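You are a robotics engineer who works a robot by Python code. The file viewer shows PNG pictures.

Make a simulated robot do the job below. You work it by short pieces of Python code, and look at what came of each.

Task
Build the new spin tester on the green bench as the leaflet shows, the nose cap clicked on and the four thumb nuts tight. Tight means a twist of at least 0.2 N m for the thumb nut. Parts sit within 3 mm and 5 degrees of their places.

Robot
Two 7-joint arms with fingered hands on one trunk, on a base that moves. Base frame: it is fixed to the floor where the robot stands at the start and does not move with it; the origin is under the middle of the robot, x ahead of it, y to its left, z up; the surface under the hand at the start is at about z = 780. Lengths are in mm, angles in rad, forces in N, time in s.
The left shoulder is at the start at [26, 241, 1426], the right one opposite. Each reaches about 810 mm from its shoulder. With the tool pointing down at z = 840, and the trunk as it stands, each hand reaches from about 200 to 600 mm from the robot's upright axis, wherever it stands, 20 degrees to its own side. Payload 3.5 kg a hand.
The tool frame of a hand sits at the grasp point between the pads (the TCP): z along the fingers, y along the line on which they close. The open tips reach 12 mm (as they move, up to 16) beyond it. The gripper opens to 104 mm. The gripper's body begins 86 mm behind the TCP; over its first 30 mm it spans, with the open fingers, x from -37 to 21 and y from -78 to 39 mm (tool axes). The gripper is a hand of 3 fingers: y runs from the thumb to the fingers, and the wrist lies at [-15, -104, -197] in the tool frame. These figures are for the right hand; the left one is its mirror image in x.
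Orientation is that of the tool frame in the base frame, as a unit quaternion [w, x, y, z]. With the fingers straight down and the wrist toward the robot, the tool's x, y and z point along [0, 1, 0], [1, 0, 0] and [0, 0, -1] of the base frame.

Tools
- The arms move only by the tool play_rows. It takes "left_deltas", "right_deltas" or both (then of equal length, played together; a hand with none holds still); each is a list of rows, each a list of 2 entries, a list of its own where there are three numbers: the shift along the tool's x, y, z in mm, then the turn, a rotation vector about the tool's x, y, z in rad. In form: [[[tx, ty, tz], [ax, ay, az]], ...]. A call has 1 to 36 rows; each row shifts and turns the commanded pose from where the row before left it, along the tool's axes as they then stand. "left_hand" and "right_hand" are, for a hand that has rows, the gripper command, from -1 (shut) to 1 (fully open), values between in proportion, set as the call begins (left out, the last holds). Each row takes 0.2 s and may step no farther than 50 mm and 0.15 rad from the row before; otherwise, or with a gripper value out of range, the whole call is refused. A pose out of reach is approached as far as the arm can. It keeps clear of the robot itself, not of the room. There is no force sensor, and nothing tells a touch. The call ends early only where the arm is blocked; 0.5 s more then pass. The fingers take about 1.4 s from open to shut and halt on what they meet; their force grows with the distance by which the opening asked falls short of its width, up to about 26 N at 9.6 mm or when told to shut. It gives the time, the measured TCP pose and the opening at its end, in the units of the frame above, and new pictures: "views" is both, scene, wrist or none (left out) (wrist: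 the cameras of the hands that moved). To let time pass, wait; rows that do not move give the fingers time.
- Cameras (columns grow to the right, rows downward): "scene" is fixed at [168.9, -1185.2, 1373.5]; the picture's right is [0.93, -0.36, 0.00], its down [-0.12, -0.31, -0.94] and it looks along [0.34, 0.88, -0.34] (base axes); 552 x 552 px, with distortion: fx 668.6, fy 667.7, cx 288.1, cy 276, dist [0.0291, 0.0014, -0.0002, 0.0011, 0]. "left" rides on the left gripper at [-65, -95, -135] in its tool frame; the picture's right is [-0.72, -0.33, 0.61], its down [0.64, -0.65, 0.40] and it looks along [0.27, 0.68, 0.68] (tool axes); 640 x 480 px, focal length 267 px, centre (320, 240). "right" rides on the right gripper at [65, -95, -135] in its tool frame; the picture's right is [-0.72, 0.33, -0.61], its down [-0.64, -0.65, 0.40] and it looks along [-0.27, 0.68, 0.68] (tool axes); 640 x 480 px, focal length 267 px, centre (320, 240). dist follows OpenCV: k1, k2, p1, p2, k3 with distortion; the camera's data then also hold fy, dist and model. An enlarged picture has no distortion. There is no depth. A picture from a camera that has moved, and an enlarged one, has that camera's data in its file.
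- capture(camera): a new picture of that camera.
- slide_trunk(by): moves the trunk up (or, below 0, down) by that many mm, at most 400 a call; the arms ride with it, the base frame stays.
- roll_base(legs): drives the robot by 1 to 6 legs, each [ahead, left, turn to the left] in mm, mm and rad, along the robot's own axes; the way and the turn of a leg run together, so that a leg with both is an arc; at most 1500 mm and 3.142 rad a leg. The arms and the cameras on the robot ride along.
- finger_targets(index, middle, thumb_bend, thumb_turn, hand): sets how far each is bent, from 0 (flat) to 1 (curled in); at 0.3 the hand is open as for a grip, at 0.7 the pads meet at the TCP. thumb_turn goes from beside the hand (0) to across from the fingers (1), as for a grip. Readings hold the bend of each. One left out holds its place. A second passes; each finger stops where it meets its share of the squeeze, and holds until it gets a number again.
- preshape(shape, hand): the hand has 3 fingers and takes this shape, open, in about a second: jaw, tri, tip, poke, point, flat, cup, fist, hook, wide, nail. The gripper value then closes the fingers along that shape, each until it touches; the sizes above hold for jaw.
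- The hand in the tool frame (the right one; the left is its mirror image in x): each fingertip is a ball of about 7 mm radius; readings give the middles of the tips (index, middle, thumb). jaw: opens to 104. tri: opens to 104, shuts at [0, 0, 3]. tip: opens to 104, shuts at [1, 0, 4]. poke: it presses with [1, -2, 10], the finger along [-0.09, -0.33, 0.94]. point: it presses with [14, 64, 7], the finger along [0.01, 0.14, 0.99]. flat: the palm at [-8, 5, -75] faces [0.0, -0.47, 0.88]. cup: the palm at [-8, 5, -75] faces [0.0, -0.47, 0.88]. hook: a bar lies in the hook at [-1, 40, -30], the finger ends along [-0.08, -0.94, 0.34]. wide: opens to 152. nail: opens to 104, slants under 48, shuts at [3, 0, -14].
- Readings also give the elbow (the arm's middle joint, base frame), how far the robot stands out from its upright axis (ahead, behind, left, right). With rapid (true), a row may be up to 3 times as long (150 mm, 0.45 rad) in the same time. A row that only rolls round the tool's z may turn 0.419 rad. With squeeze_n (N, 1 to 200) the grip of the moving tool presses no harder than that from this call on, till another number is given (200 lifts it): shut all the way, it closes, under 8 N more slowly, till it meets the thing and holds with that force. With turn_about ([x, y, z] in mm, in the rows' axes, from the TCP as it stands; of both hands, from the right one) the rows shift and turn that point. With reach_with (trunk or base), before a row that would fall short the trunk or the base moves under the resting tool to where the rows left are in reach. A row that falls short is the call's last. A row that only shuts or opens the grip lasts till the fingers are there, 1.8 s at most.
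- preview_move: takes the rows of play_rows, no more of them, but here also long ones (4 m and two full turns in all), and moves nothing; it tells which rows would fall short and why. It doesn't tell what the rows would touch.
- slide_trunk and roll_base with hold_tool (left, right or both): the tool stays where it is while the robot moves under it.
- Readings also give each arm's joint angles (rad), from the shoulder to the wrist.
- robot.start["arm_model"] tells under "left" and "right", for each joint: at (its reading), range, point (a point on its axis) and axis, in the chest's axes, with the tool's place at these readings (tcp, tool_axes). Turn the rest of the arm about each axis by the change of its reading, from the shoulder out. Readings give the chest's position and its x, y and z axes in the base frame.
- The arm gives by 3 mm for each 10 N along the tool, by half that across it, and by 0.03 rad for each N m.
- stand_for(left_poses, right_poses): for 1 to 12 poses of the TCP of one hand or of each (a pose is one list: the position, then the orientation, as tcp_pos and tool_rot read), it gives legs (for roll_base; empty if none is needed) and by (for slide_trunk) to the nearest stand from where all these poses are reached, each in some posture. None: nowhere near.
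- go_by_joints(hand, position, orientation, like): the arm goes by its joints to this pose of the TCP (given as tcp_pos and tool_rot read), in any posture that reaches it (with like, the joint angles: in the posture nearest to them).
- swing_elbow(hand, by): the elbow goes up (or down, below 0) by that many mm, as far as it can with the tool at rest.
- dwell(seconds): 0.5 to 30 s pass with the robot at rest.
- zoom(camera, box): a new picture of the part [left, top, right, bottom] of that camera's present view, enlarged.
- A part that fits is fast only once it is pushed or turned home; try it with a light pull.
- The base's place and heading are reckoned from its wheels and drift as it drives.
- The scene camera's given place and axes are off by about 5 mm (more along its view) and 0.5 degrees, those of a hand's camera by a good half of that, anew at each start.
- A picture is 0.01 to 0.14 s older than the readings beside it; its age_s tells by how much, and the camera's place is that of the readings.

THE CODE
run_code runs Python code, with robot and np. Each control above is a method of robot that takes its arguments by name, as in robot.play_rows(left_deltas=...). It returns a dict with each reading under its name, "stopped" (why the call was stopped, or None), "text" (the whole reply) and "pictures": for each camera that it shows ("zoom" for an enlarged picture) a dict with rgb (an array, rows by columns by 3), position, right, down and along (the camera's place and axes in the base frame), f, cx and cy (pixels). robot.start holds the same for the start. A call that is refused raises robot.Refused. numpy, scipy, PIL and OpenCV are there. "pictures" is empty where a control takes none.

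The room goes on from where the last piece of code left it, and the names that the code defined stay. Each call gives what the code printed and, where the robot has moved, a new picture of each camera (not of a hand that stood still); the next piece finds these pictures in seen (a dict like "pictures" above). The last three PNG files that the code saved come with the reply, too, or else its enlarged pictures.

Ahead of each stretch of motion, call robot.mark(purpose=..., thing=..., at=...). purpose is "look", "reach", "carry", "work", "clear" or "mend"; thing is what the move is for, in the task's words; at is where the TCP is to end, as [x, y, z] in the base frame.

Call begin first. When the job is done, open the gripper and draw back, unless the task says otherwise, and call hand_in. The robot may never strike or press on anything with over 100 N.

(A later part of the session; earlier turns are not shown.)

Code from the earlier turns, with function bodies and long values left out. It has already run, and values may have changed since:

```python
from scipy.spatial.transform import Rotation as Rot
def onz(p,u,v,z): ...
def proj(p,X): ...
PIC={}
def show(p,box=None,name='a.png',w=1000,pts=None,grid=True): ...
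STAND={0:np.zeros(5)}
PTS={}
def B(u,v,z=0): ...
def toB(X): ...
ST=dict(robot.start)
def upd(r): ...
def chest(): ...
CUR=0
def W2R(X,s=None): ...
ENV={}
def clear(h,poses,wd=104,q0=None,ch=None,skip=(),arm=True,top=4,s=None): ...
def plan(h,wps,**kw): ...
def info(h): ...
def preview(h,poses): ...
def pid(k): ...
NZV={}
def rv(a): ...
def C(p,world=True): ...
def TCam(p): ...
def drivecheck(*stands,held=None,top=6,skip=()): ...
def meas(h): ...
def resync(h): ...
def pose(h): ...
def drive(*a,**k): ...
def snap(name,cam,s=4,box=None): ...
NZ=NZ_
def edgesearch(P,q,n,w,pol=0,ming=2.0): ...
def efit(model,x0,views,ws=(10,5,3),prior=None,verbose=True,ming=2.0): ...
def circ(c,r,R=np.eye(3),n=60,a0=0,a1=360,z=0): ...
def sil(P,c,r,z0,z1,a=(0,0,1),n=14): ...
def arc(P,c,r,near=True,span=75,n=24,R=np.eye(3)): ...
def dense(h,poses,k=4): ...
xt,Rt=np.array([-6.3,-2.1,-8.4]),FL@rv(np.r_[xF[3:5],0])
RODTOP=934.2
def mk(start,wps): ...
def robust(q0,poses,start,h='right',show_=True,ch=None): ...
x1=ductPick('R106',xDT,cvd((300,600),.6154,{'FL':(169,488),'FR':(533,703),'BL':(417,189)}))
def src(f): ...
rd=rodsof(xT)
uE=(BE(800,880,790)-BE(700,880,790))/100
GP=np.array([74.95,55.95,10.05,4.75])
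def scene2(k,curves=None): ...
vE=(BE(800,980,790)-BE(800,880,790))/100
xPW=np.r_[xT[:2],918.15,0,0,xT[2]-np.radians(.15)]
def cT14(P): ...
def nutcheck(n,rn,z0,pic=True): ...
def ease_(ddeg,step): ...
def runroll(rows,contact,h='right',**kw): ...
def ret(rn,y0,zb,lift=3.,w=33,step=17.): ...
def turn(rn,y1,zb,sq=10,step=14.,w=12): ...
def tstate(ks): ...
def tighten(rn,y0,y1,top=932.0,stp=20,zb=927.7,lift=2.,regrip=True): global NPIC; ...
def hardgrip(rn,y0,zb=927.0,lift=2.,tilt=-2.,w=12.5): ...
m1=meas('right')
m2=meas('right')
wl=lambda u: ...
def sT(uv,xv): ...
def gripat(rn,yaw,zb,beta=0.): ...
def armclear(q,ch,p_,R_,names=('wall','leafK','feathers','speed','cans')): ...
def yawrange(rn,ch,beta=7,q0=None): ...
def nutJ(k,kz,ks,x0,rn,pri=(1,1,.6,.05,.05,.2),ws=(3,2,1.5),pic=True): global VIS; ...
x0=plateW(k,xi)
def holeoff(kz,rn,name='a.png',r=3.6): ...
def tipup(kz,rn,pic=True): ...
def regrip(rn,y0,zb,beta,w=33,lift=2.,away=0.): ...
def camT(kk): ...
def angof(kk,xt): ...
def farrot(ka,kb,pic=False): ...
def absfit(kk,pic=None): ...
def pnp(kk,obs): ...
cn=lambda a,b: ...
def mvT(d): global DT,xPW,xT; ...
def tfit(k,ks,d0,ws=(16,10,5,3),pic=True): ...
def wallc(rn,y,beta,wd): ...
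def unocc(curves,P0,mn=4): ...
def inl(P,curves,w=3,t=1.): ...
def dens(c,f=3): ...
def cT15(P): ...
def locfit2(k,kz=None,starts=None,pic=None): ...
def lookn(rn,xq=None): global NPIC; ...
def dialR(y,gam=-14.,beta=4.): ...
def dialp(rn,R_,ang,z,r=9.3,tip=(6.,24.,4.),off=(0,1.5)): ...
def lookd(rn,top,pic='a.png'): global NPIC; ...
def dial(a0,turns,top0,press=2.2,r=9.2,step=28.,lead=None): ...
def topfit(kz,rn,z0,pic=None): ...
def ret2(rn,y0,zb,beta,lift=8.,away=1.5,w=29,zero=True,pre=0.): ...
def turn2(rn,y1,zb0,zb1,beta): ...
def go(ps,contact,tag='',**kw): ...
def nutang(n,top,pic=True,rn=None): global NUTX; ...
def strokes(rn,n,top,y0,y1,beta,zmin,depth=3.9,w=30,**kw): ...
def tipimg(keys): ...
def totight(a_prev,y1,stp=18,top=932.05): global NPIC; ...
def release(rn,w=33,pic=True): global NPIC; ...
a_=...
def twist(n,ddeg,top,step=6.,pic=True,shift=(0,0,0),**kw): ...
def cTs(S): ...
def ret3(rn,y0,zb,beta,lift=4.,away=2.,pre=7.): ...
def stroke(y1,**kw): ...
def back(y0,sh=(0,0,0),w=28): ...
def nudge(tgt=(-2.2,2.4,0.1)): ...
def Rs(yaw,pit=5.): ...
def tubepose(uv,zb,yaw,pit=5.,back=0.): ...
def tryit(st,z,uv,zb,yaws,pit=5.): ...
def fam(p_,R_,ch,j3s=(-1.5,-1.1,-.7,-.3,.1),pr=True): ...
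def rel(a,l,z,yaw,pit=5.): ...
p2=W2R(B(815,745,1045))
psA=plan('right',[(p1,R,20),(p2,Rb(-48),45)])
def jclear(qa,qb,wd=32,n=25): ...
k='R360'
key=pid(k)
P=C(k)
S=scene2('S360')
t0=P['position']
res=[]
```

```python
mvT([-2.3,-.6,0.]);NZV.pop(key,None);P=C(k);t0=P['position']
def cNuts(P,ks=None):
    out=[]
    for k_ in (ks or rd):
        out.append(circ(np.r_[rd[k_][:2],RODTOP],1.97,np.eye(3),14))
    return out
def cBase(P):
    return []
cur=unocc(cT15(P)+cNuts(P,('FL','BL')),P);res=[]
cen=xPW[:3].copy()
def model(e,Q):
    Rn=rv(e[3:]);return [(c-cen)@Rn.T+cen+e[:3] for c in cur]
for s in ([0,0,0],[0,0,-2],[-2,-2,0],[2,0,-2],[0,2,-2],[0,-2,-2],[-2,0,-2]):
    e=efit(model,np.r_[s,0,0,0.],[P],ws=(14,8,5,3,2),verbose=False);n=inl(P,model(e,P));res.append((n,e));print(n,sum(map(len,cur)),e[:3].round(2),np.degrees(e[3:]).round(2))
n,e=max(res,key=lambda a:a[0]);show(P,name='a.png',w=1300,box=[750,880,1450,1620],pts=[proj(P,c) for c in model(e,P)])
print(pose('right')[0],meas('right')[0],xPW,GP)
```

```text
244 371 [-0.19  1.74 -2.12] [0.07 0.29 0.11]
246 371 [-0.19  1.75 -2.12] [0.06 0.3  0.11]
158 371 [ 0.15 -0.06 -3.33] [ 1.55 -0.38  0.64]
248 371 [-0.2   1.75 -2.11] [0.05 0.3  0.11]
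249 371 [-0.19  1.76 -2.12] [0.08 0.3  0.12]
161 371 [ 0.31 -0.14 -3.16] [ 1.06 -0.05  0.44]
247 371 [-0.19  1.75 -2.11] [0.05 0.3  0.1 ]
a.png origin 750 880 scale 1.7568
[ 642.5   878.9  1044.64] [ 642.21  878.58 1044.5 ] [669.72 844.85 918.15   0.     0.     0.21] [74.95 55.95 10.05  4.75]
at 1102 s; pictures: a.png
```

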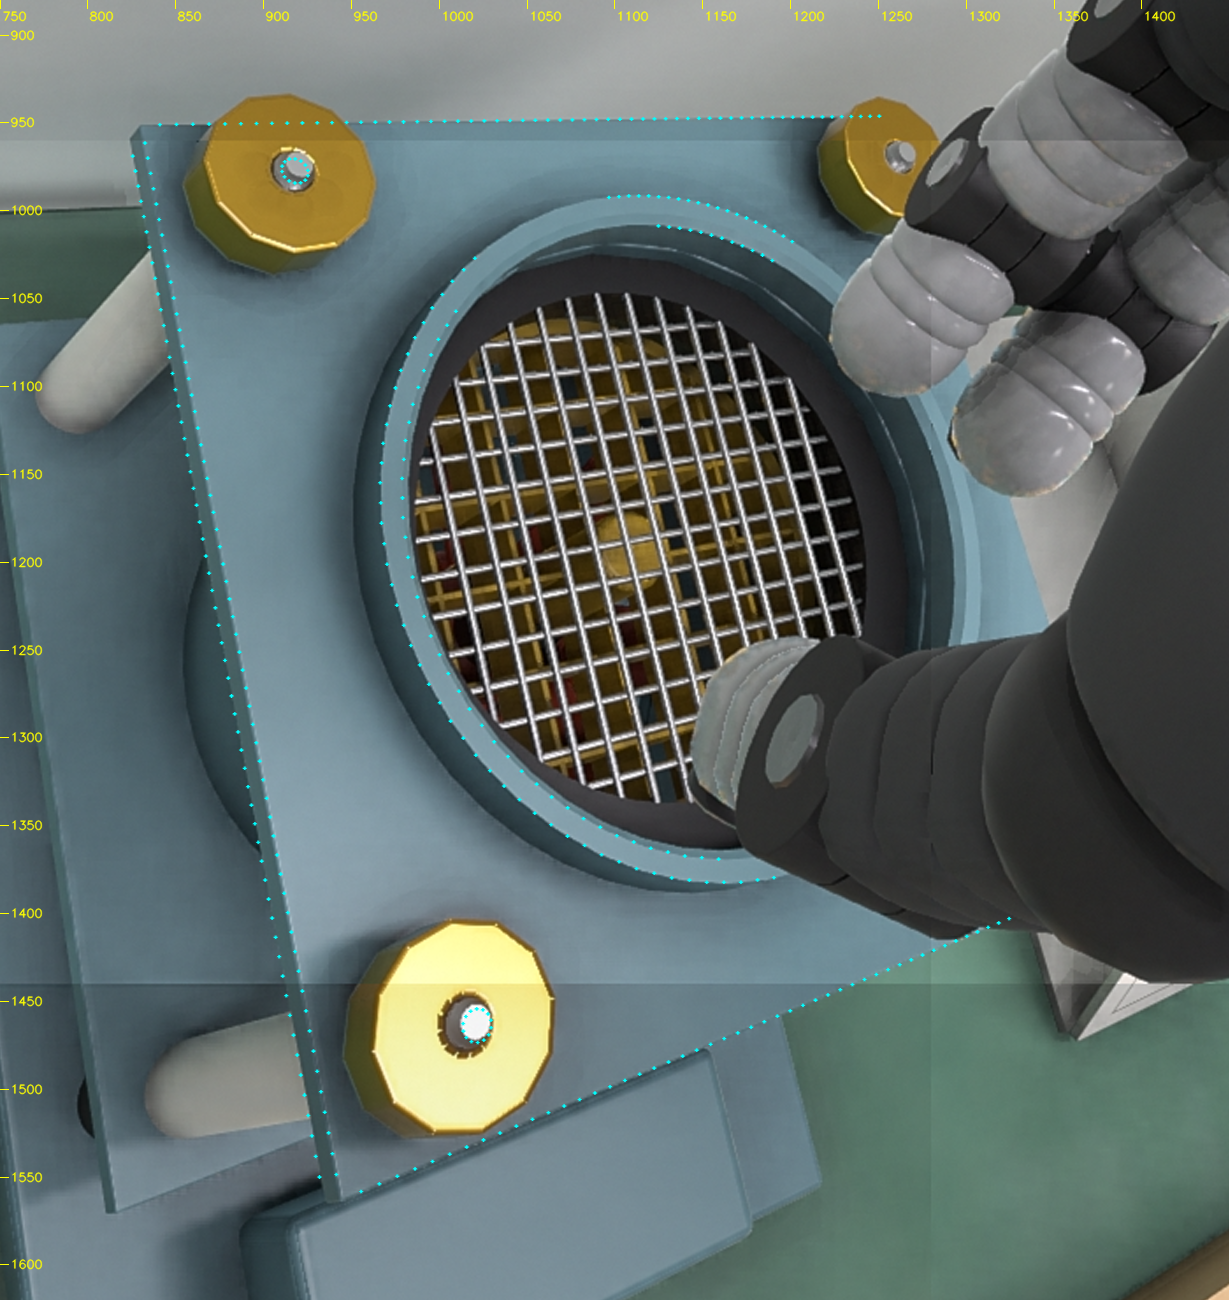

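```python
mvT([-2.1,.7,.001])
pc=rel(470,-245,1045,28);F=fam(*pc,chest(),j3s=(-1.1,));qC=[q for q in F if q[5]>0][0]
jclear(np.array(ST['right_joint angles']),qC)
robot.mark(purpose='reach',thing='clear tube',at=[float(v) for v in tubepose((475.3,-246.7),780.3,25)[0]])
qq=Rot.from_matrix(pc[1]).as_quat()
r=upd(robot.go_by_joints(hand='right',position=[float(v) for v in pc[0]],orientation=[float(qq[3])]+[float(v) for v in qq[:3]],like=[float(v) for v in qC]))
print(r['text'][:600]);resync('right');resync('left');info('right');print(pose('right')[0]-pc[0],ST['chest position'])
```

```text
[ 0.34  0.98 -1.1   2.15  2.24  1.24  0.14] m 0.37 elbow [ 558.  530. 1126.]
[('nFL', (62, 'finger', np.float64(0.08))), ('rodFL', (67, 'finger', np.float64(0.08))), ('top', (74, 'finger', np.float64(0.08))), ('tcollar', (80, 'finger', np.float64(0.08))), ('wFL', (82, 'finger', np.float64(0.08)))]
[[815.0, 744.0, 1044.0], [731.0, 862.0, 979.0], [634.0, 957.0, 983.0], [581.0, 1019.0, 1037.0], [593.0, 1039.0, 1091.0], [652.0, 1012.0, 1098.0], [705.0, 935.0, 1045.0]]
clock: 1106.4
left_tcp_pos: [48.5, 1372.0, 1164.0]
left_tool_rot: [0.002, 0.327, 0.945, 0.0]
left_width: 58.1
left_shape: jaw
left_bend: [0.48, 0.48, 0.48, 1.0]
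left_fingertips: [[-5.3, 36.1, 3.9], [11.2, 35.7, 4.7], [-0.4, -37.4, 3.2]]
left_joint angles: [0.794, 1.1, -0.356, 2.337, 1.033, -1.747, 0.88]
left_elbow: [-267.5, 1312.2, 1215.5]
right_tcp_pos: [499.8, 1047.0, 1044.2]
right_tool_rot: [-0.417, 0.58, 0.455, 0.532]
right_width: 29.7
right_shape: jaw
right_bend: [0.59, 0.59, 0.59, 1.0]
right_fingertips: [[6.1, 20.9, 3.0], [-11.3, 20.9, 4.0], [-0.2, -21.7, 2.9]]
right_joint angles: [0.305
right t 1106.4 tcp [ 499.77 1047.14 1043.99] benchW [ 704.6  935.9 1044. ] yaw/tilt [-26.39   0.03  85.11] w 29.7 q [0.305, 0.965, -1.063, 2.133, 2.229, 1.22, 0.134] elbowB [ 556.  530. 1124.] tips [[6.1, 20.9, 3.0], [-11.3, 20.9, 4.0], [-0.2, -21.7, 2.9]]
[-0.6   1.2  -1.01] [17.1, 876.4, 1306.4]
at 1106 s; pictures: scene, right, 4885_zoom.png, 4886_zoom.png
```

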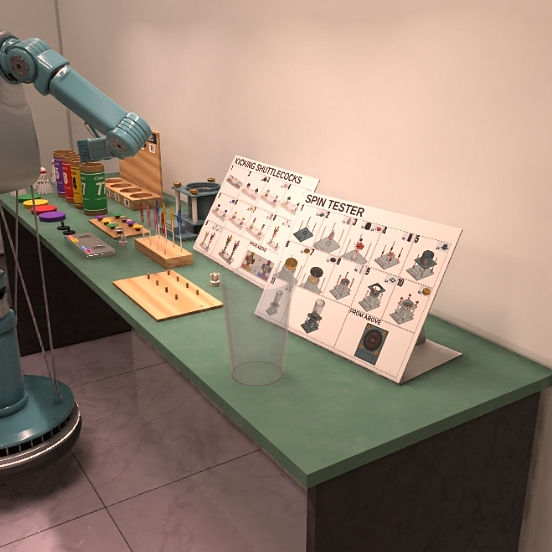

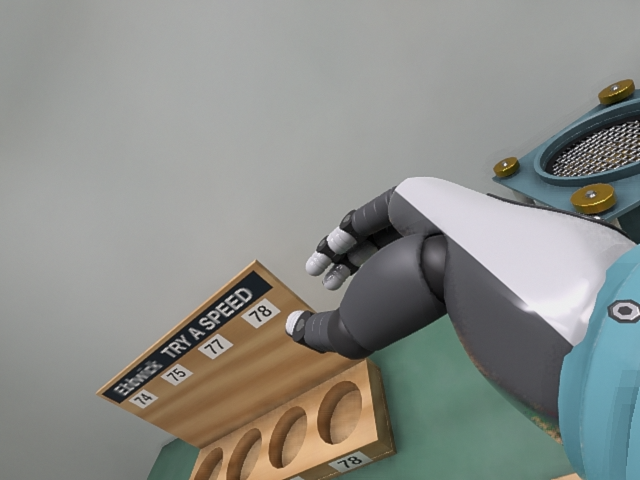

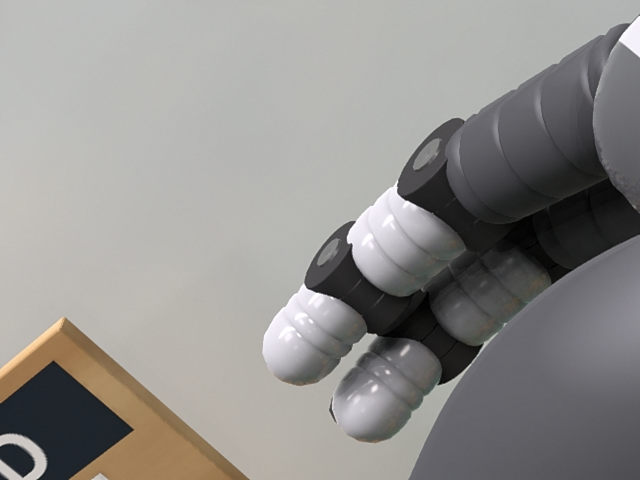

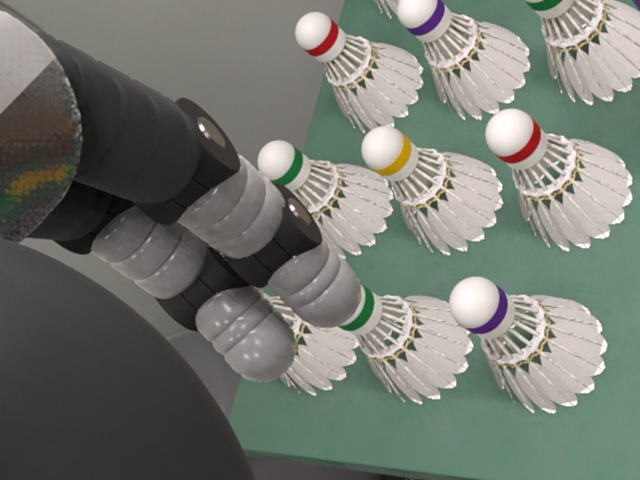

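```python
STP=(-45,15,-5)
drivecheck(STP)
r=drive(STP);print(r.get('stopped'));info('right')
snap('R361','right');snap('S361','scene',4,box=[190,255,328,393]);show(PIC['R361'],name='a.png',w=1280)
```

```text
[('table', (21, 'torso', [189.0, 695.0])), ('tube', (54, 'rpalm', [16.0, 106.0])), ('feathers', (73, 'rpalm', [188.0, 659.0])), ('nFL', (97, 'rfinger', [189.0, 732.0])), ('nFR', (98, 'rfinger', [185.0, 622.0])), ('rodFL', (99, 'rfinger', [189.0, 732.0]))]
legs [[-462.06, -745.82, -0.74]] at [-65.1, 10.7, 0.112] [-61.21  24.61   0.  ] stand 9 chest [-42.0, 14.3, 1307.5] [494.0, 240.0, 581.0, 546.0]
None
right t 1111.4 tcp [ 431.16 -179.62 1044.18] benchW [ 412.2 -257.5 1044.2] yaw/tilt [-67.97   0.02  85.21] w 29.7 q [0.305, 0.965, -1.063, 2.133, 2.229, 1.22, 0.134] elbowB [  28. -460. 1124.] tips [[6.1, 20.9, 3.0], [-11.3, 20.9, 4.0], [-0.2, -21.7, 2.9]]
a.png origin 0 0 scale 0.5
at 1111 s; pictures: scene, right, left, a.png
```

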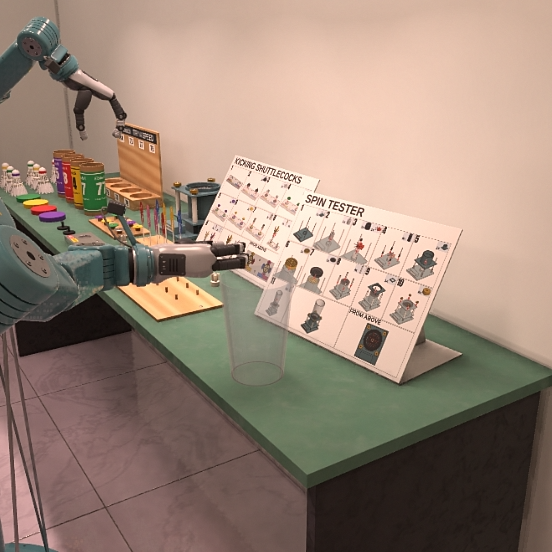

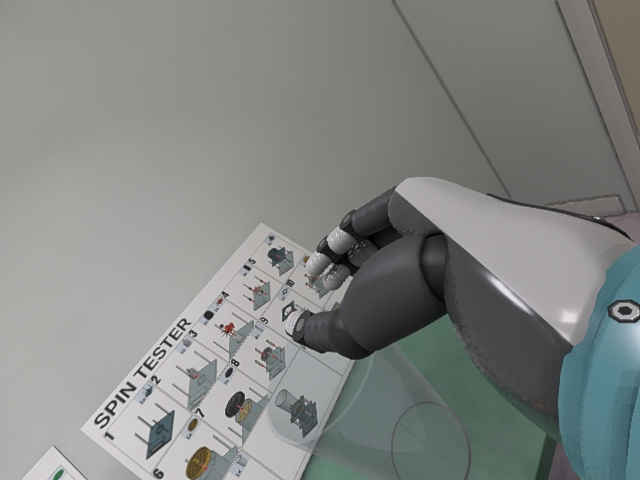

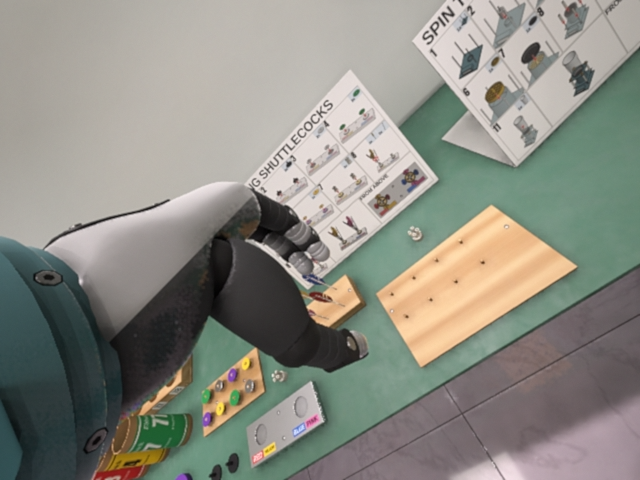

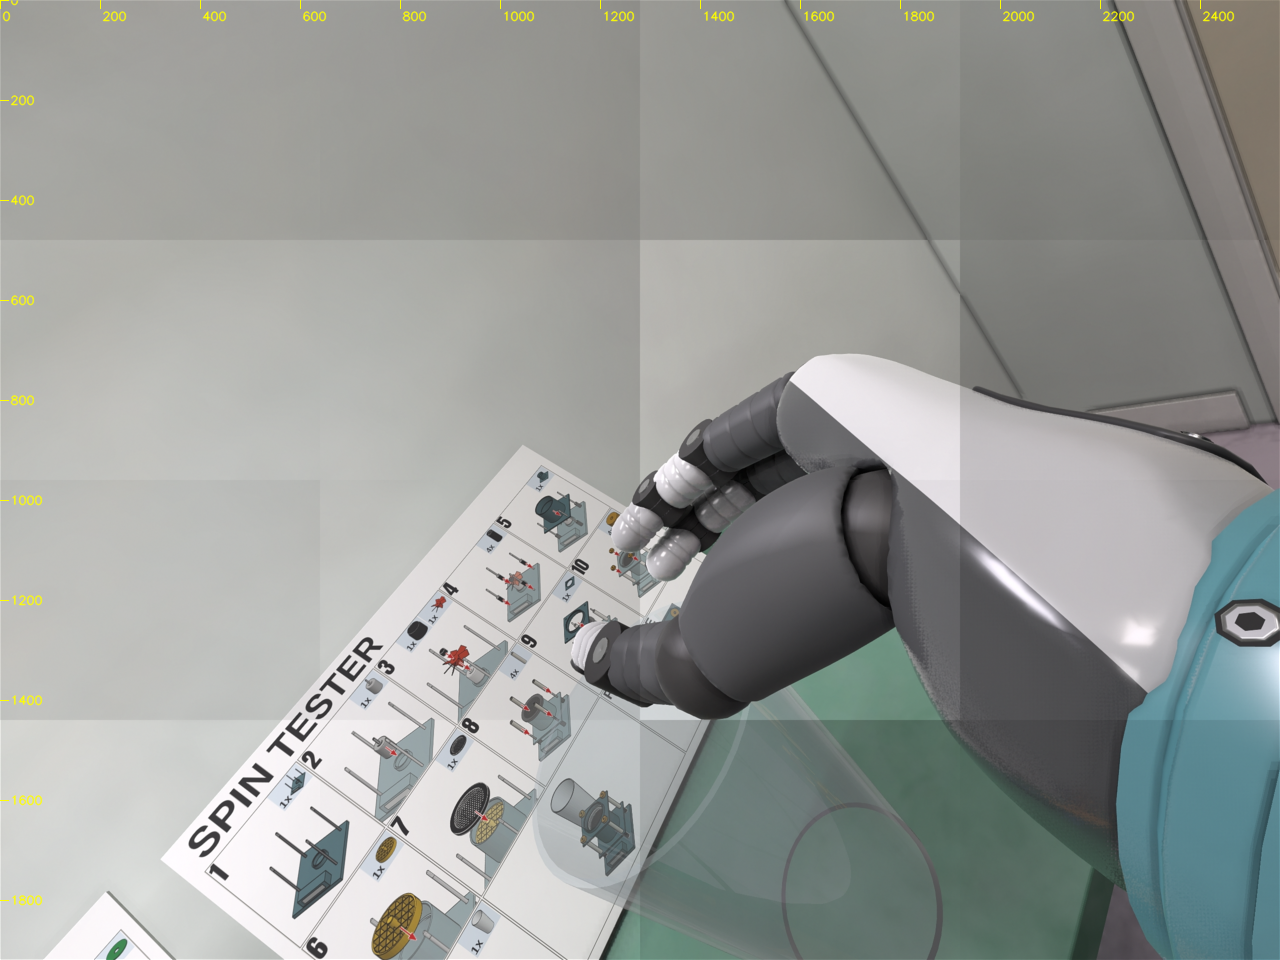

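```python
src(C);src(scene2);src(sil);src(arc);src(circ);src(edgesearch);print(list(PTS.keys()))
S=scene2('Stube');c0=B(475.3,-246.7,780.3)
def ov_tube(P,c,Rb_=48.5,Rt=64,H=188,R_=np.eye(3)):
    return [circ(c,Rb_,R_,90),circ(c+R_[:,2]*H,Rt,R_,90)]
show(S,name='a.png',w=1100,box=[80,0,480,560],pts=[proj(S,c) for c in ov_tube(S,c0)])
P=C('R361');show(P,name='b.png',w=1100,box=[1000,1250,2000,1920],pts=[proj(P,c) for c in ov_tube(P,c0)])
```

```text
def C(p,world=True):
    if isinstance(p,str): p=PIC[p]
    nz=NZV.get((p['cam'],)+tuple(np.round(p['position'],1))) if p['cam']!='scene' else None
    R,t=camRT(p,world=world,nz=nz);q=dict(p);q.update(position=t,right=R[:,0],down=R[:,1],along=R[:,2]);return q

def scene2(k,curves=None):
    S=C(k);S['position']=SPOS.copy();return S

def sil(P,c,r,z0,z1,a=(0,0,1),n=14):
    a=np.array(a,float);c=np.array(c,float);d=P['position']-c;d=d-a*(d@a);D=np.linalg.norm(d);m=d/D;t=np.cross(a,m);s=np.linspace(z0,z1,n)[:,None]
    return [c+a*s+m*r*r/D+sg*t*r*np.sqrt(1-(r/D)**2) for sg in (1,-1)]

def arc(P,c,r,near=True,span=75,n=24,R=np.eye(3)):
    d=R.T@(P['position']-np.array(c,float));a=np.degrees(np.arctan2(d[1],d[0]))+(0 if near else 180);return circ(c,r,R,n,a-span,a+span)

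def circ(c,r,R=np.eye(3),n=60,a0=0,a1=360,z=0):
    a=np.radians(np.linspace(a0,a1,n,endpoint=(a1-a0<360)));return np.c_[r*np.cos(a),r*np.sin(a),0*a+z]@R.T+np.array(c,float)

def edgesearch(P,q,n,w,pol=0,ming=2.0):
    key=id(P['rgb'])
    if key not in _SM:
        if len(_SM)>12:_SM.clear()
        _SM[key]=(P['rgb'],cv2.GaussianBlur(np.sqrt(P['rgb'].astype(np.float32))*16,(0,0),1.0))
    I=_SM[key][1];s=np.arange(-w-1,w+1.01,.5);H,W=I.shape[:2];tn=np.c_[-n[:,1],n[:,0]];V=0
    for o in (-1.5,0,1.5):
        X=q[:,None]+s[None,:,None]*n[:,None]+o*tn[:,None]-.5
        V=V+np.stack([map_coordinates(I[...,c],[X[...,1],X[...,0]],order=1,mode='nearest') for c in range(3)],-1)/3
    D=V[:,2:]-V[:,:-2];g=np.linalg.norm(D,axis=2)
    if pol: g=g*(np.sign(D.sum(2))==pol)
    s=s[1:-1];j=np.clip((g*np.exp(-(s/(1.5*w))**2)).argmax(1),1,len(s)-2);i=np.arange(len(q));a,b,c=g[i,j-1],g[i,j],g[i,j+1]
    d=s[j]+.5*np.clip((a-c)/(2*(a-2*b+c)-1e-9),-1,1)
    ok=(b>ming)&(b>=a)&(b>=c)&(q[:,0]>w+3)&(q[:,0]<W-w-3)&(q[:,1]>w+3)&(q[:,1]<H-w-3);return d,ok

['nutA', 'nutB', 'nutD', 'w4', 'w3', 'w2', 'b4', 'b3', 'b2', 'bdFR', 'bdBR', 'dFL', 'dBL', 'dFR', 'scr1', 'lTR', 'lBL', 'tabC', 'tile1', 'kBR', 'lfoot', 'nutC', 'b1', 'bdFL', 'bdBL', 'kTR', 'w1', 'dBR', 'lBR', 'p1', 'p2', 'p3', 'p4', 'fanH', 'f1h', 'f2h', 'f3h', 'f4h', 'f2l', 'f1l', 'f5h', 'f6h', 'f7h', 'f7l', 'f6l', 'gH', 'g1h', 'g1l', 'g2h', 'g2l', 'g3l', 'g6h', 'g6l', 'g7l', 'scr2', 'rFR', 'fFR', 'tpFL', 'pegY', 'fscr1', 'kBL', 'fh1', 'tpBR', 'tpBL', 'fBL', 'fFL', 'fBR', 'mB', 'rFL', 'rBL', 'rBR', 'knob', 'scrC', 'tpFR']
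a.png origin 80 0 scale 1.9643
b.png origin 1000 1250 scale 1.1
at 1111 s; pictures: a.png, b.png
```

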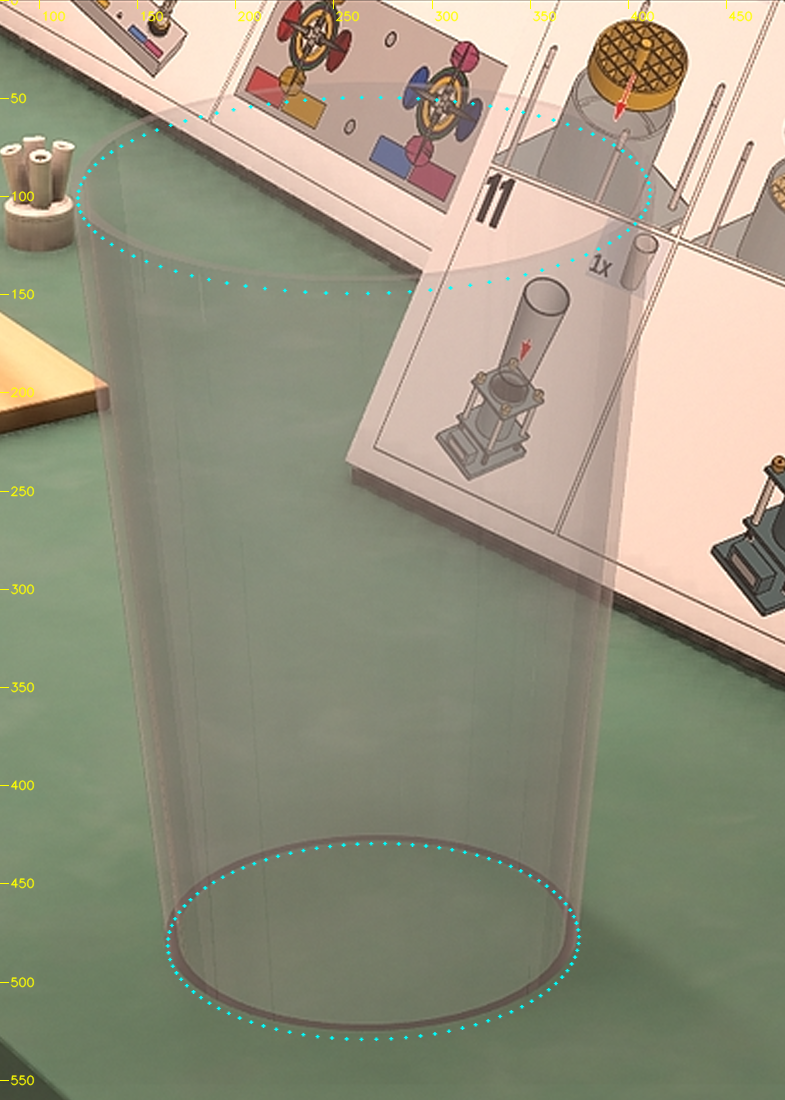

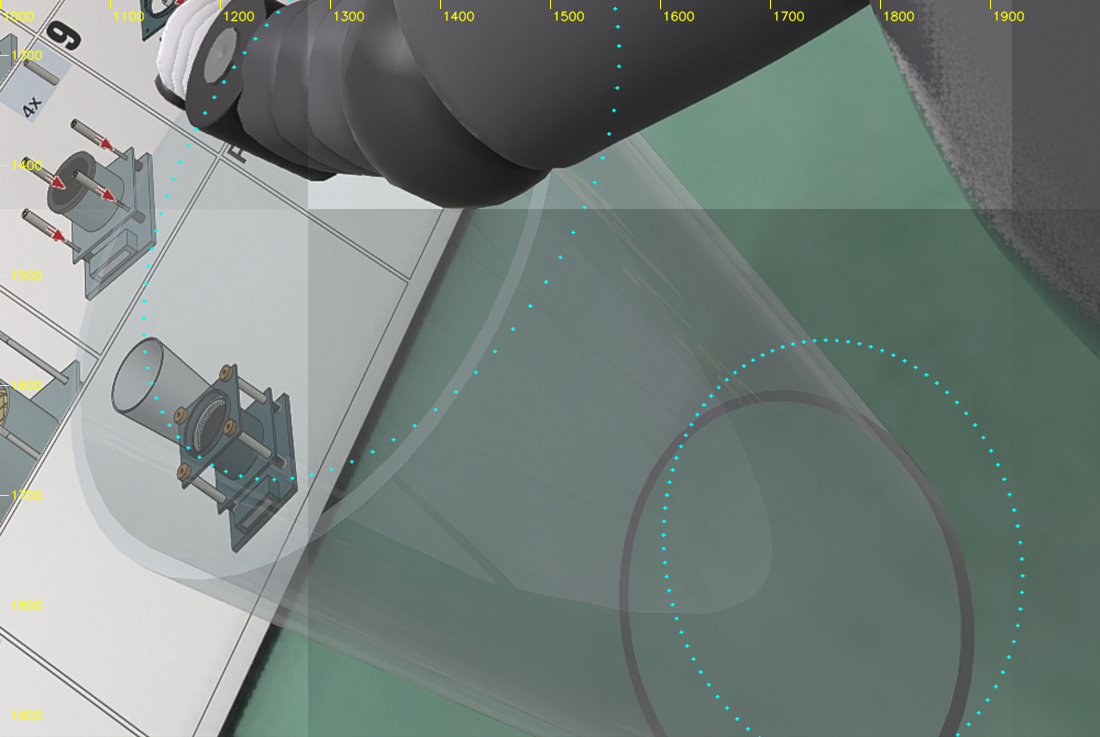

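```python
P=C('R361');S=C('Stube')
a_=onz(P,(1722,1815),780.3);print(toB(a_))
def mtube(x,Q):
    c=np.r_[x[:2],780.3] if Q['cam']!='scene' else np.r_[x[2:4],780.3]
    Rb_,Rt,H,w=x[4:8]
    out=[circ(c,Rb_,n=90),circ(c,Rb_-w,n=90),circ(c+[0,0,H],Rt,n=90),circ(c+[0,0,H],Rt-w,n=90)]
    return out
x0=np.r_[a_[:2],c0[:2],48.5,64,188,3]
mk=lambda P,cs:[np.array([len(unocc([c[i:i+1].repeat(8,0)],P))>0 for i in range(len(c))]) for c in cs]
msk=mk(P,mtube(x0,P))
def m2(x,Q):
    cs=mtube(x,Q)
    return cs if Q['cam']=='scene' else [c[m] for c,m in zip(cs,msk)]
def m1(x,Q):
    xx=x0.copy();xx[:4]=x;xx[4]=47;return m2(xx,Q)[:1]
x1=efit(m1,x0[:4],[P,S],ws=(25,14,8));x0[:4]=x1
xt=efit(m2,x0,[P,S],ws=(8,5,3,2),ming=1.2)
show(S,name='a.png',w=1100,box=[80,0,480,560],pts=[proj(S,c) for c in m2(xt,S)])
show(P,name='b.png',w=1300,box=[1000,1250,2000,1920],pts=[proj(P,c) for c in m2(xt,P)])
```

```text
Traceback (most recent call last):
  File "code541", line 2, in <module>
    a_=onz(P,(1722,1815),780.3);print(toB(a_))
TypeError: onz() missing 1 required positional argument: 'z'
at 1111 s; pictures: none, as the robot has not moved
```

```python
a_=onz(P,1722,1815,780.3);print(toB(a_))
def mtube(x,Q):
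    c=np.r_[x[:2],780.3] if Q['cam']!='scene' else np.r_[x[2:4],780.3]
    Rb_,Rt,H,w=x[4:8]
    out=[circ(c,Rb_,n=90),circ(c,Rb_-w,n=90),circ(c+[0,0,H],Rt,n=90),circ(c+[0,0,H],Rt-w,n=90)]
    return out
x0=np.r_[a_[:2],c0[:2],48.5,64,188,3]
mk=lambda P,cs:[np.array([len(unocc([c[i:i+1].repeat(8,0)],P))>0 for i in range(len(c))]) for c in cs]
msk=mk(P,mtube(x0,P))
def m2(x,Q):
    cs=mtube(x,Q)
    return cs if Q['cam']=='scene' else [c[m] for c,m in zip(cs,msk)]
def m1(x,Q):
    xx=x0.copy();xx[:4]=x;xx[4]=47;return m2(xx,Q)[:1]
x1=efit(m1,x0[:4],[P,S],ws=(25,14,8));x0[:4]=x1
xt=efit(m2,x0,[P,S],ws=(8,5,3,2),ming=1.2)
show(S,name='a.png',w=1100,box=[80,0,480,560],pts=[proj(S,c) for c in m2(xt,S)])
show(P,name='b.png',w=1300,box=[1000,1250,2000,1920],pts=[proj(P,c) for c in m2(xt,P)])
```

```text
[ 473.73 -224.4   780.3 ]
fit [ 519.03 -117.01  518.3  -133.98] inliers 78 of 148 rms 0.73
fit [ 518.56 -118.42  517.76 -135.84   48.84   65.94  189.45    2.99] inliers 425 of 590 rms 0.34
a.png origin 80 0 scale 1.9643
b.png origin 1000 1250 scale 1.3
at 1111 s; pictures: a.png, b.png
```

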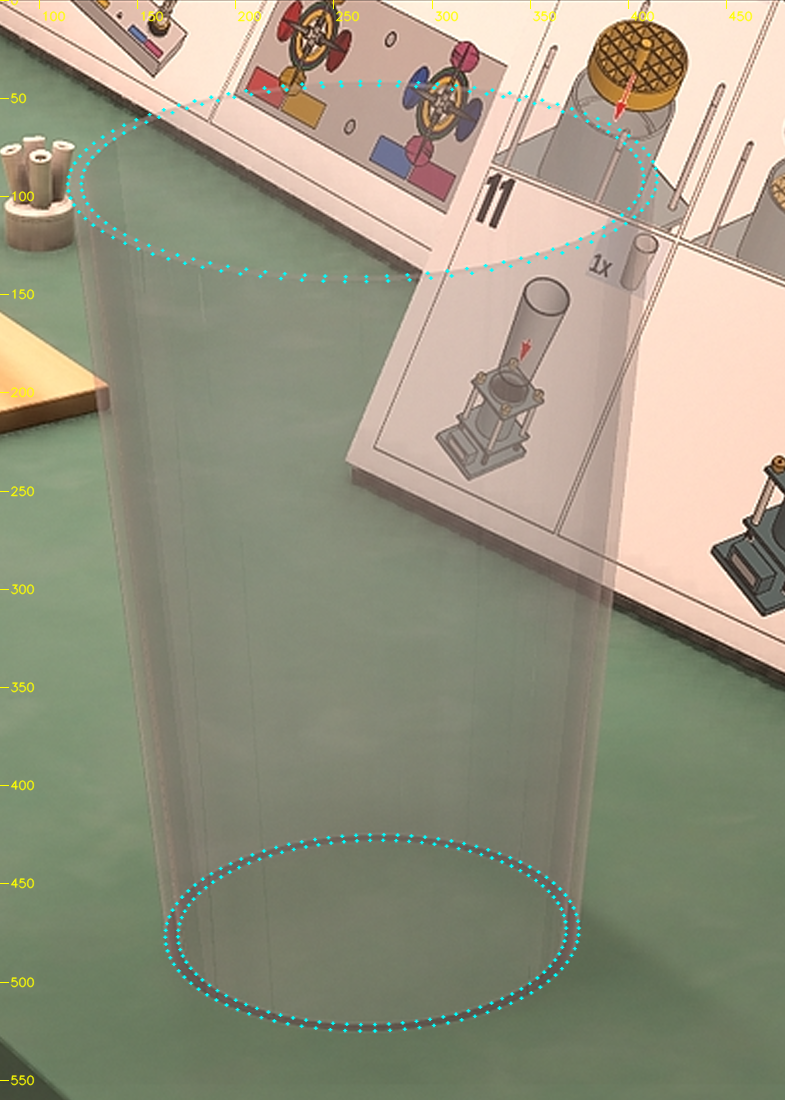

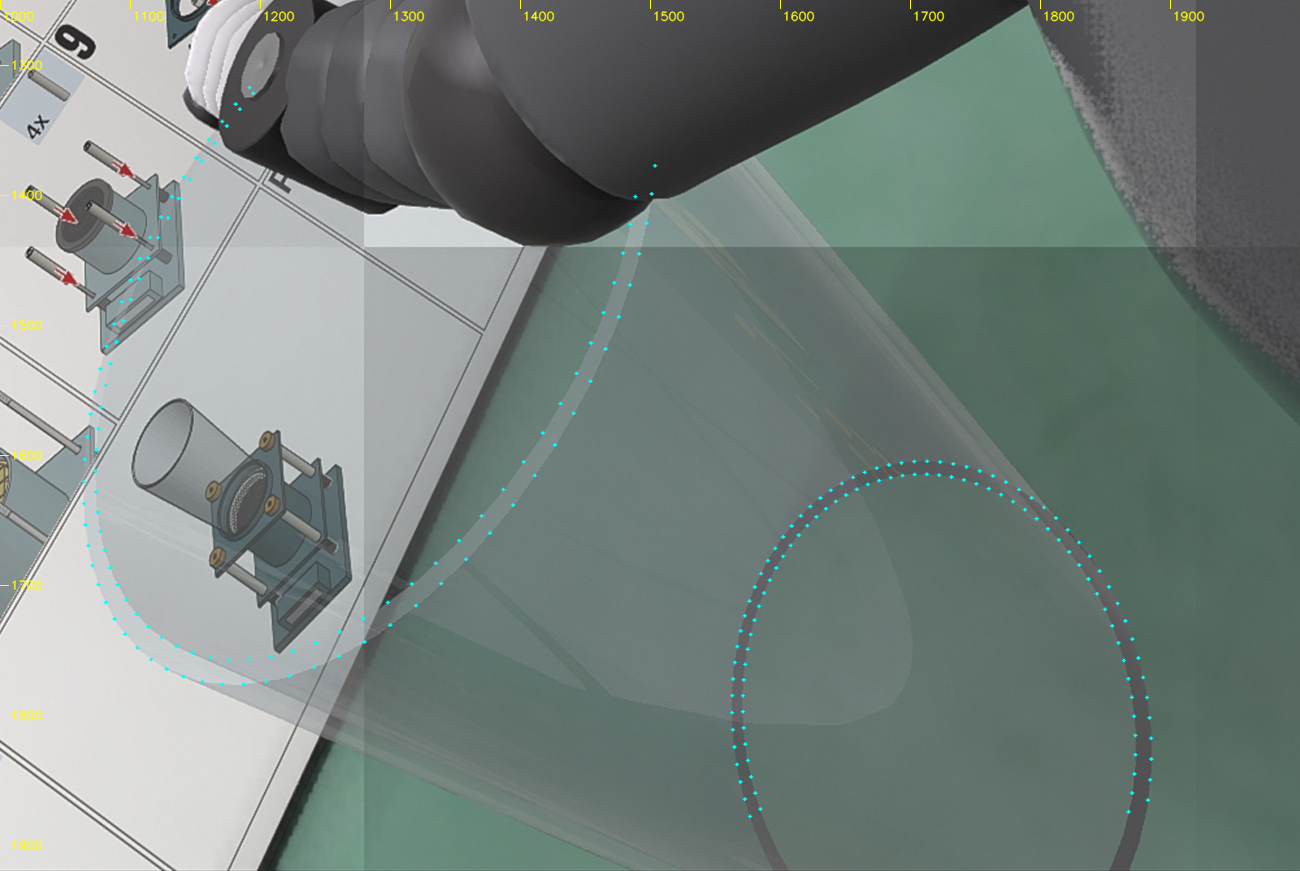

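```python
STAND[CUR][:2]+=xt[2:4]-xt[:2];TUB=toB(np.r_[xt[2:4],780.3])[:2];ENV['tube']=('c',TUB,66,781,971);print(TUB)
GT=np.array([48.9,65.5,189.6,3.0]);TG=np.array([0,-1.5,14.]);HG=68.
pg=tubepose(TUB,780.3,25,7.);pre=tubepose(TUB,780.3,24.5,6.5,back=42)
p,R=pose('right');print('tube in tool now',R.T@(W2R(B(*TUB,p[2]))-p))
ps=plan('right',[(np.r_[pre[0][:2],965],pre[1],40),(np.r_[pre[0][:2],875],pg[1],40),(pg[0]-np.r_[pg[1][:2,2],0]*18+[0,0,3],pg[1],25),(pg[0],pg[1],15)])
Q=robust(ST['right_joint angles'],ps,pose('right'));clear('right',dense('right',ps,2),wd=150,skip=('tube',));preview('right',ps)
# own check against the cone with the measured wide-open fingers
W_=np.array([[6,79,-13,8],[-11,77,-10,8],[6,72.8,-26.6,9],[-11,72,-25,9],[6,74.8,-45,10],[6,55,-62,10],[0,-82,-13.6,9],[0,-65.5,-30,10],[0,-57,-44,11],[0,-48.4,-58.7,13],[0,-40,-72,17],[10,22,-85,14],[4,-33,-83,19],[-8,5,-85,12],[65,-95,-135,24]],float)
cT=W2R(B(*TUB,780.3))
def conecl(poses,S=W_,c=None):
    c=cT if c is None else c;o=[]
    for p_,R_ in poses:
        X=S[:,:3]@R_.T+p_-c;h=np.clip(X[:,2],0,GT[2]);dr=np.hypot(X[:,0],X[:,1])-(GT[0]+(GT[1]-GT[0])*h/GT[2]);d=np.hypot(np.maximum(dr,0),X[:,2]-h)-S[:,3];o.append(round(float(d.min())))
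    return o
print(len(ps),conecl([pose('right')]+ps))
```

```text
[ 475.79 -245.25]
tube in tool now [ 6.19  1.23 73.88]
end [ 0.39  0.49 -1.2   1.16  1.86  1.01  0.65] err 0.2 margin [1.45 0.9  1.37 0.38 0.63 0.79 2.36] | j1 of variants [0.39, 0.39, 0.4, 0.34] errs [0, 0, 0, 0] max j2 0.96
right clear: [('table', 48, 'palm', 17), ('leafS', 150, 'finger', 17), ('pegb4', 334, 'finger', 17), ('pegw4', 349, 'finger', 17)] ('ikerr 0.1', 'q', [0.39, 0.49, -1.2, 1.16, 1.86, 1.01, 0.65], 'elbow', [73.0, -364.0, 1047.0])
every row is in reach
9 [72, 64, 43, 32, 34, 37, 32, 21, 14, 12]
at 1111 s; pictures: scene
```

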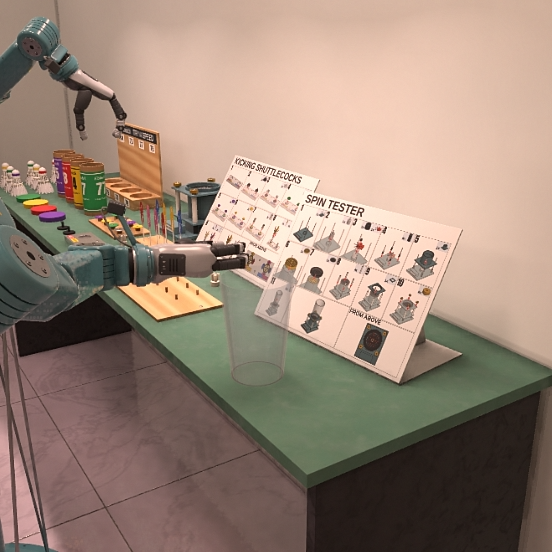

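```python
robot.mark(purpose='reach',thing='clear tube',at=[float(v) for v in pg[0]])
upd(robot.preshape(shape='wide',hand='right'));print(ST['right_width'],ST['right_fingertips'])
go(ps+[ps[-1]],False,'reach');info('right')
snap('R362','right');snap('S362','scene',4,box=[190,255,328,393])
P=C('R362');cw=B(*TUB,780.3)
show(P,name='a.png',w=1280,pts=[proj(P,c) for c in ov_tube(P,cw,*GT[:3])]);show(PIC['S362'],name='b.png',w=900)
```

```text
149.0 [[6.2, 81.3, -12.8], [-11.1, 78.8, -11.2], [-1.5, -81.7, -12.6]]
reach yaw -67 e(uvz) [-0.4 -0.6  1.5] w 151.2 [[6.5, 82.2, -14.2], [-11.3, 83.8, -12.9], [-0.6, -83.3, -15.3]] t 1114.4 
right t 1114.4 tcp [ 482.23 -148.33  851.2 ] benchW [ 463.5 -252.9  851.2] yaw/tilt [-67.3   -0.04  83.06] w 151.2 q [0.38, 0.483, -1.168, 1.154, 1.838, 0.997, 0.639] elbowB [  70. -363. 1044.] tips [[6.5, 82.2, -14.2], [-11.3, 83.8, -12.9], [-0.6, -83.3, -15.3]]
a.png origin 0 0 scale 0.5
b.png origin 0 0 scale 1.6304
at 1114 s; pictures: scene, right, a.png, b.png
```

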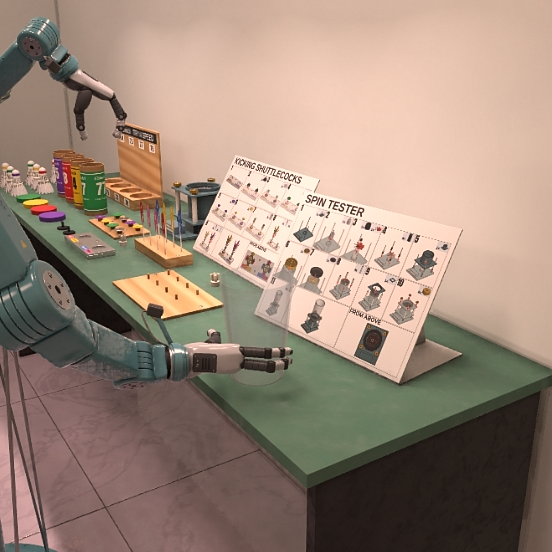

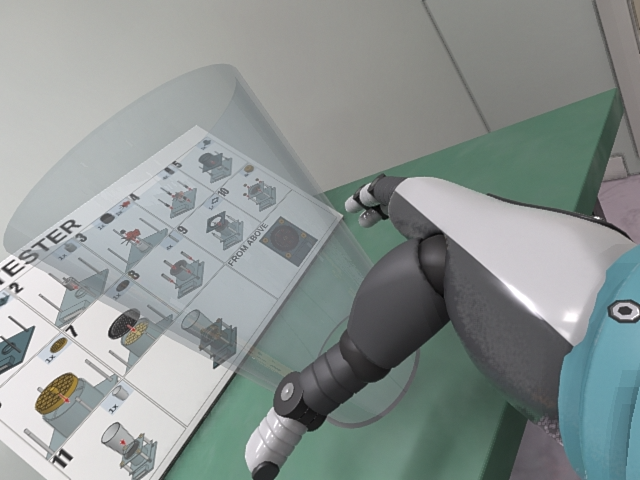

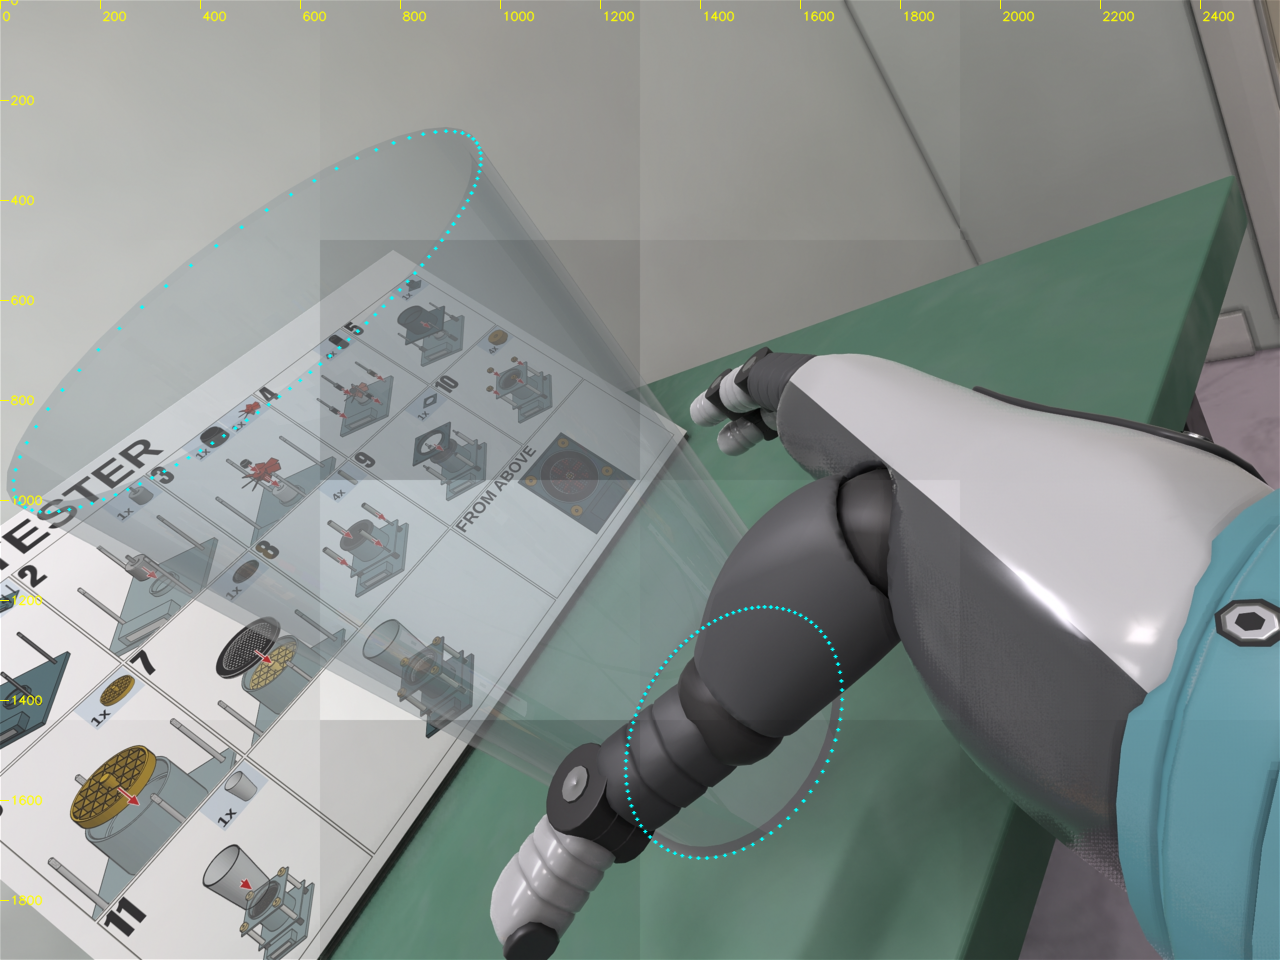

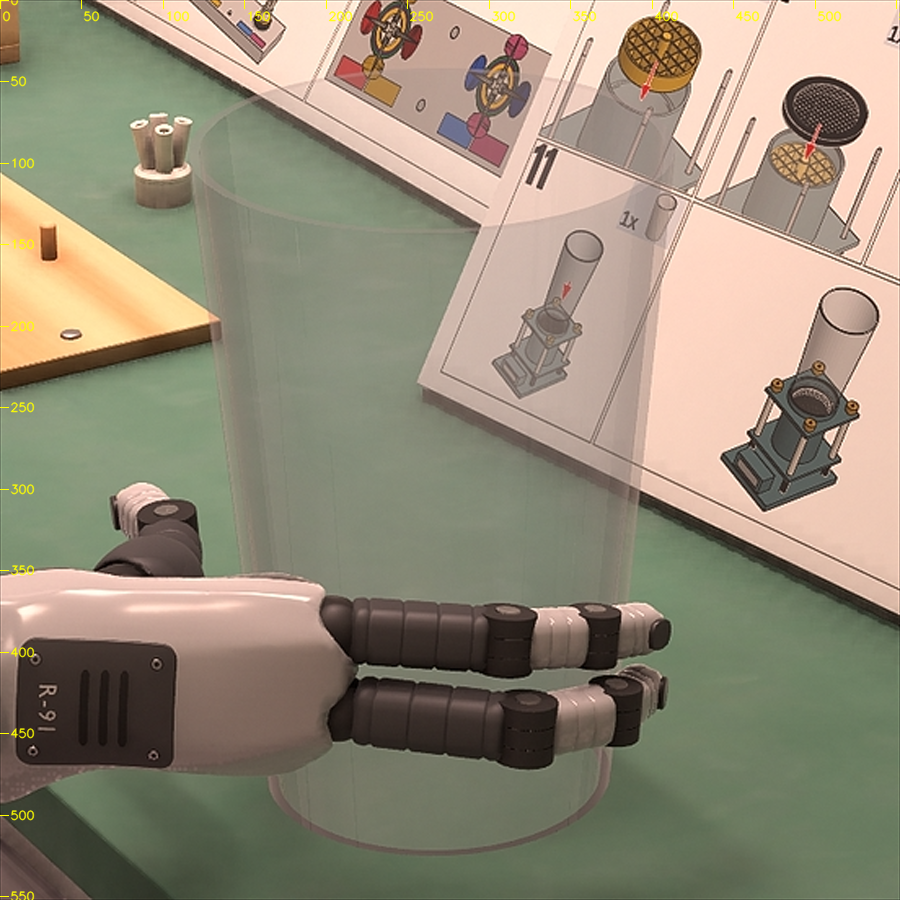

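```python
def tubeR(x):
    a=np.array([1,x[3],x[4]]);a=a/np.linalg.norm(a);e1=np.cross([0,0,1.],a);e1/=np.linalg.norm(e1);return np.c_[e1,np.cross(a,e1),a]
def conesil(P,c,R_,G_,hs):
    d=R_.T@(P['position']-c);D=np.hypot(d[0],d[1]);k_=(G_[1]-G_[0])/G_[2];al=np.arccos(np.clip((G_[0]+k_*d[2])/D,-1,1));a0_=np.arctan2(d[1],d[0]);hs=np.array(hs,float);r=G_[0]+k_*hs
    return [np.c_[r*np.cos(a0_+s*al),r*np.sin(a0_+s*al),hs]@R_.T+c for s in (1,-1)]
def cTube(T,x,G_=None,bs=(-48,62)):
    G_=GT if G_ is None else G_;R_=tubeR(x);c=np.array(x[:3]);d=R_.T@(T['position']-c);a0_=np.degrees(np.arctan2(d[1],d[0]))
    return [circ(c,G_[0],R_,40,a0_+bs[0],a0_+bs[1]),circ(c,G_[0]-G_[3],R_,40,a0_+bs[0],a0_+bs[1]),circ(c+R_[:,2]*G_[2],G_[1],R_,60,a0_-75,a0_+110)]+conesil(T,c,R_,G_,np.linspace(75,180,24))
def tubefit(k,x0,ws=(14,8,5,3,2),pic='a.png',free=False,bs=(-62,48),box=(0,150,1900,1920)):
    T=TCam(k);m=lambda x,Q:cTube(Q,x[:5],np.r_[GT[0],x[5:7],GT[3]] if free else None,bs)
    x=efit(m,np.r_[x0,GT[1:3]] if free else x0,[T],ws=ws,ming=1.0);R_=tubeR(x);p_,Rh=PIC[k]['tcp'];ax=R_[:,2];g=x[:3]-ax*x[0]/ax[0]
    up=Rh@ax;print(k,'bottom in tool',x[:3].round(1),'axis at x=0',g.round(1),'tilt uv',np.degrees([up@uE,up@vE]).round(2),'bottom z %.1f'%(p_+Rh@x[:3])[2],x[5:].round(1))
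    if pic:show(T,name=pic,w=1200,box=list(box),pts=[proj(T,c) for c in m(x,T)])
    return x[:5] if not free else x
p,R=pose('right');up=R.T@[0,0,1.];xg=np.r_[R.T@(cT-p),up[1:]/up[0]]
xA=tubefit('R362',xg,free=True)
```

```text
fit [-68.36  -1.73  23.26   0.    -0.12  65.98 190.11] inliers 142 of 188 rms 0.32
R362 bottom in tool [-68.4  -1.7  23.3] axis at x=0 [ 0.  -1.7 14.9] tilt uv [-0.07  0.01] bottom z 780.5 [ 66.  190.1]
a.png origin 0 150 scale 0.6316
at 1114 s; pictures: a.png
```

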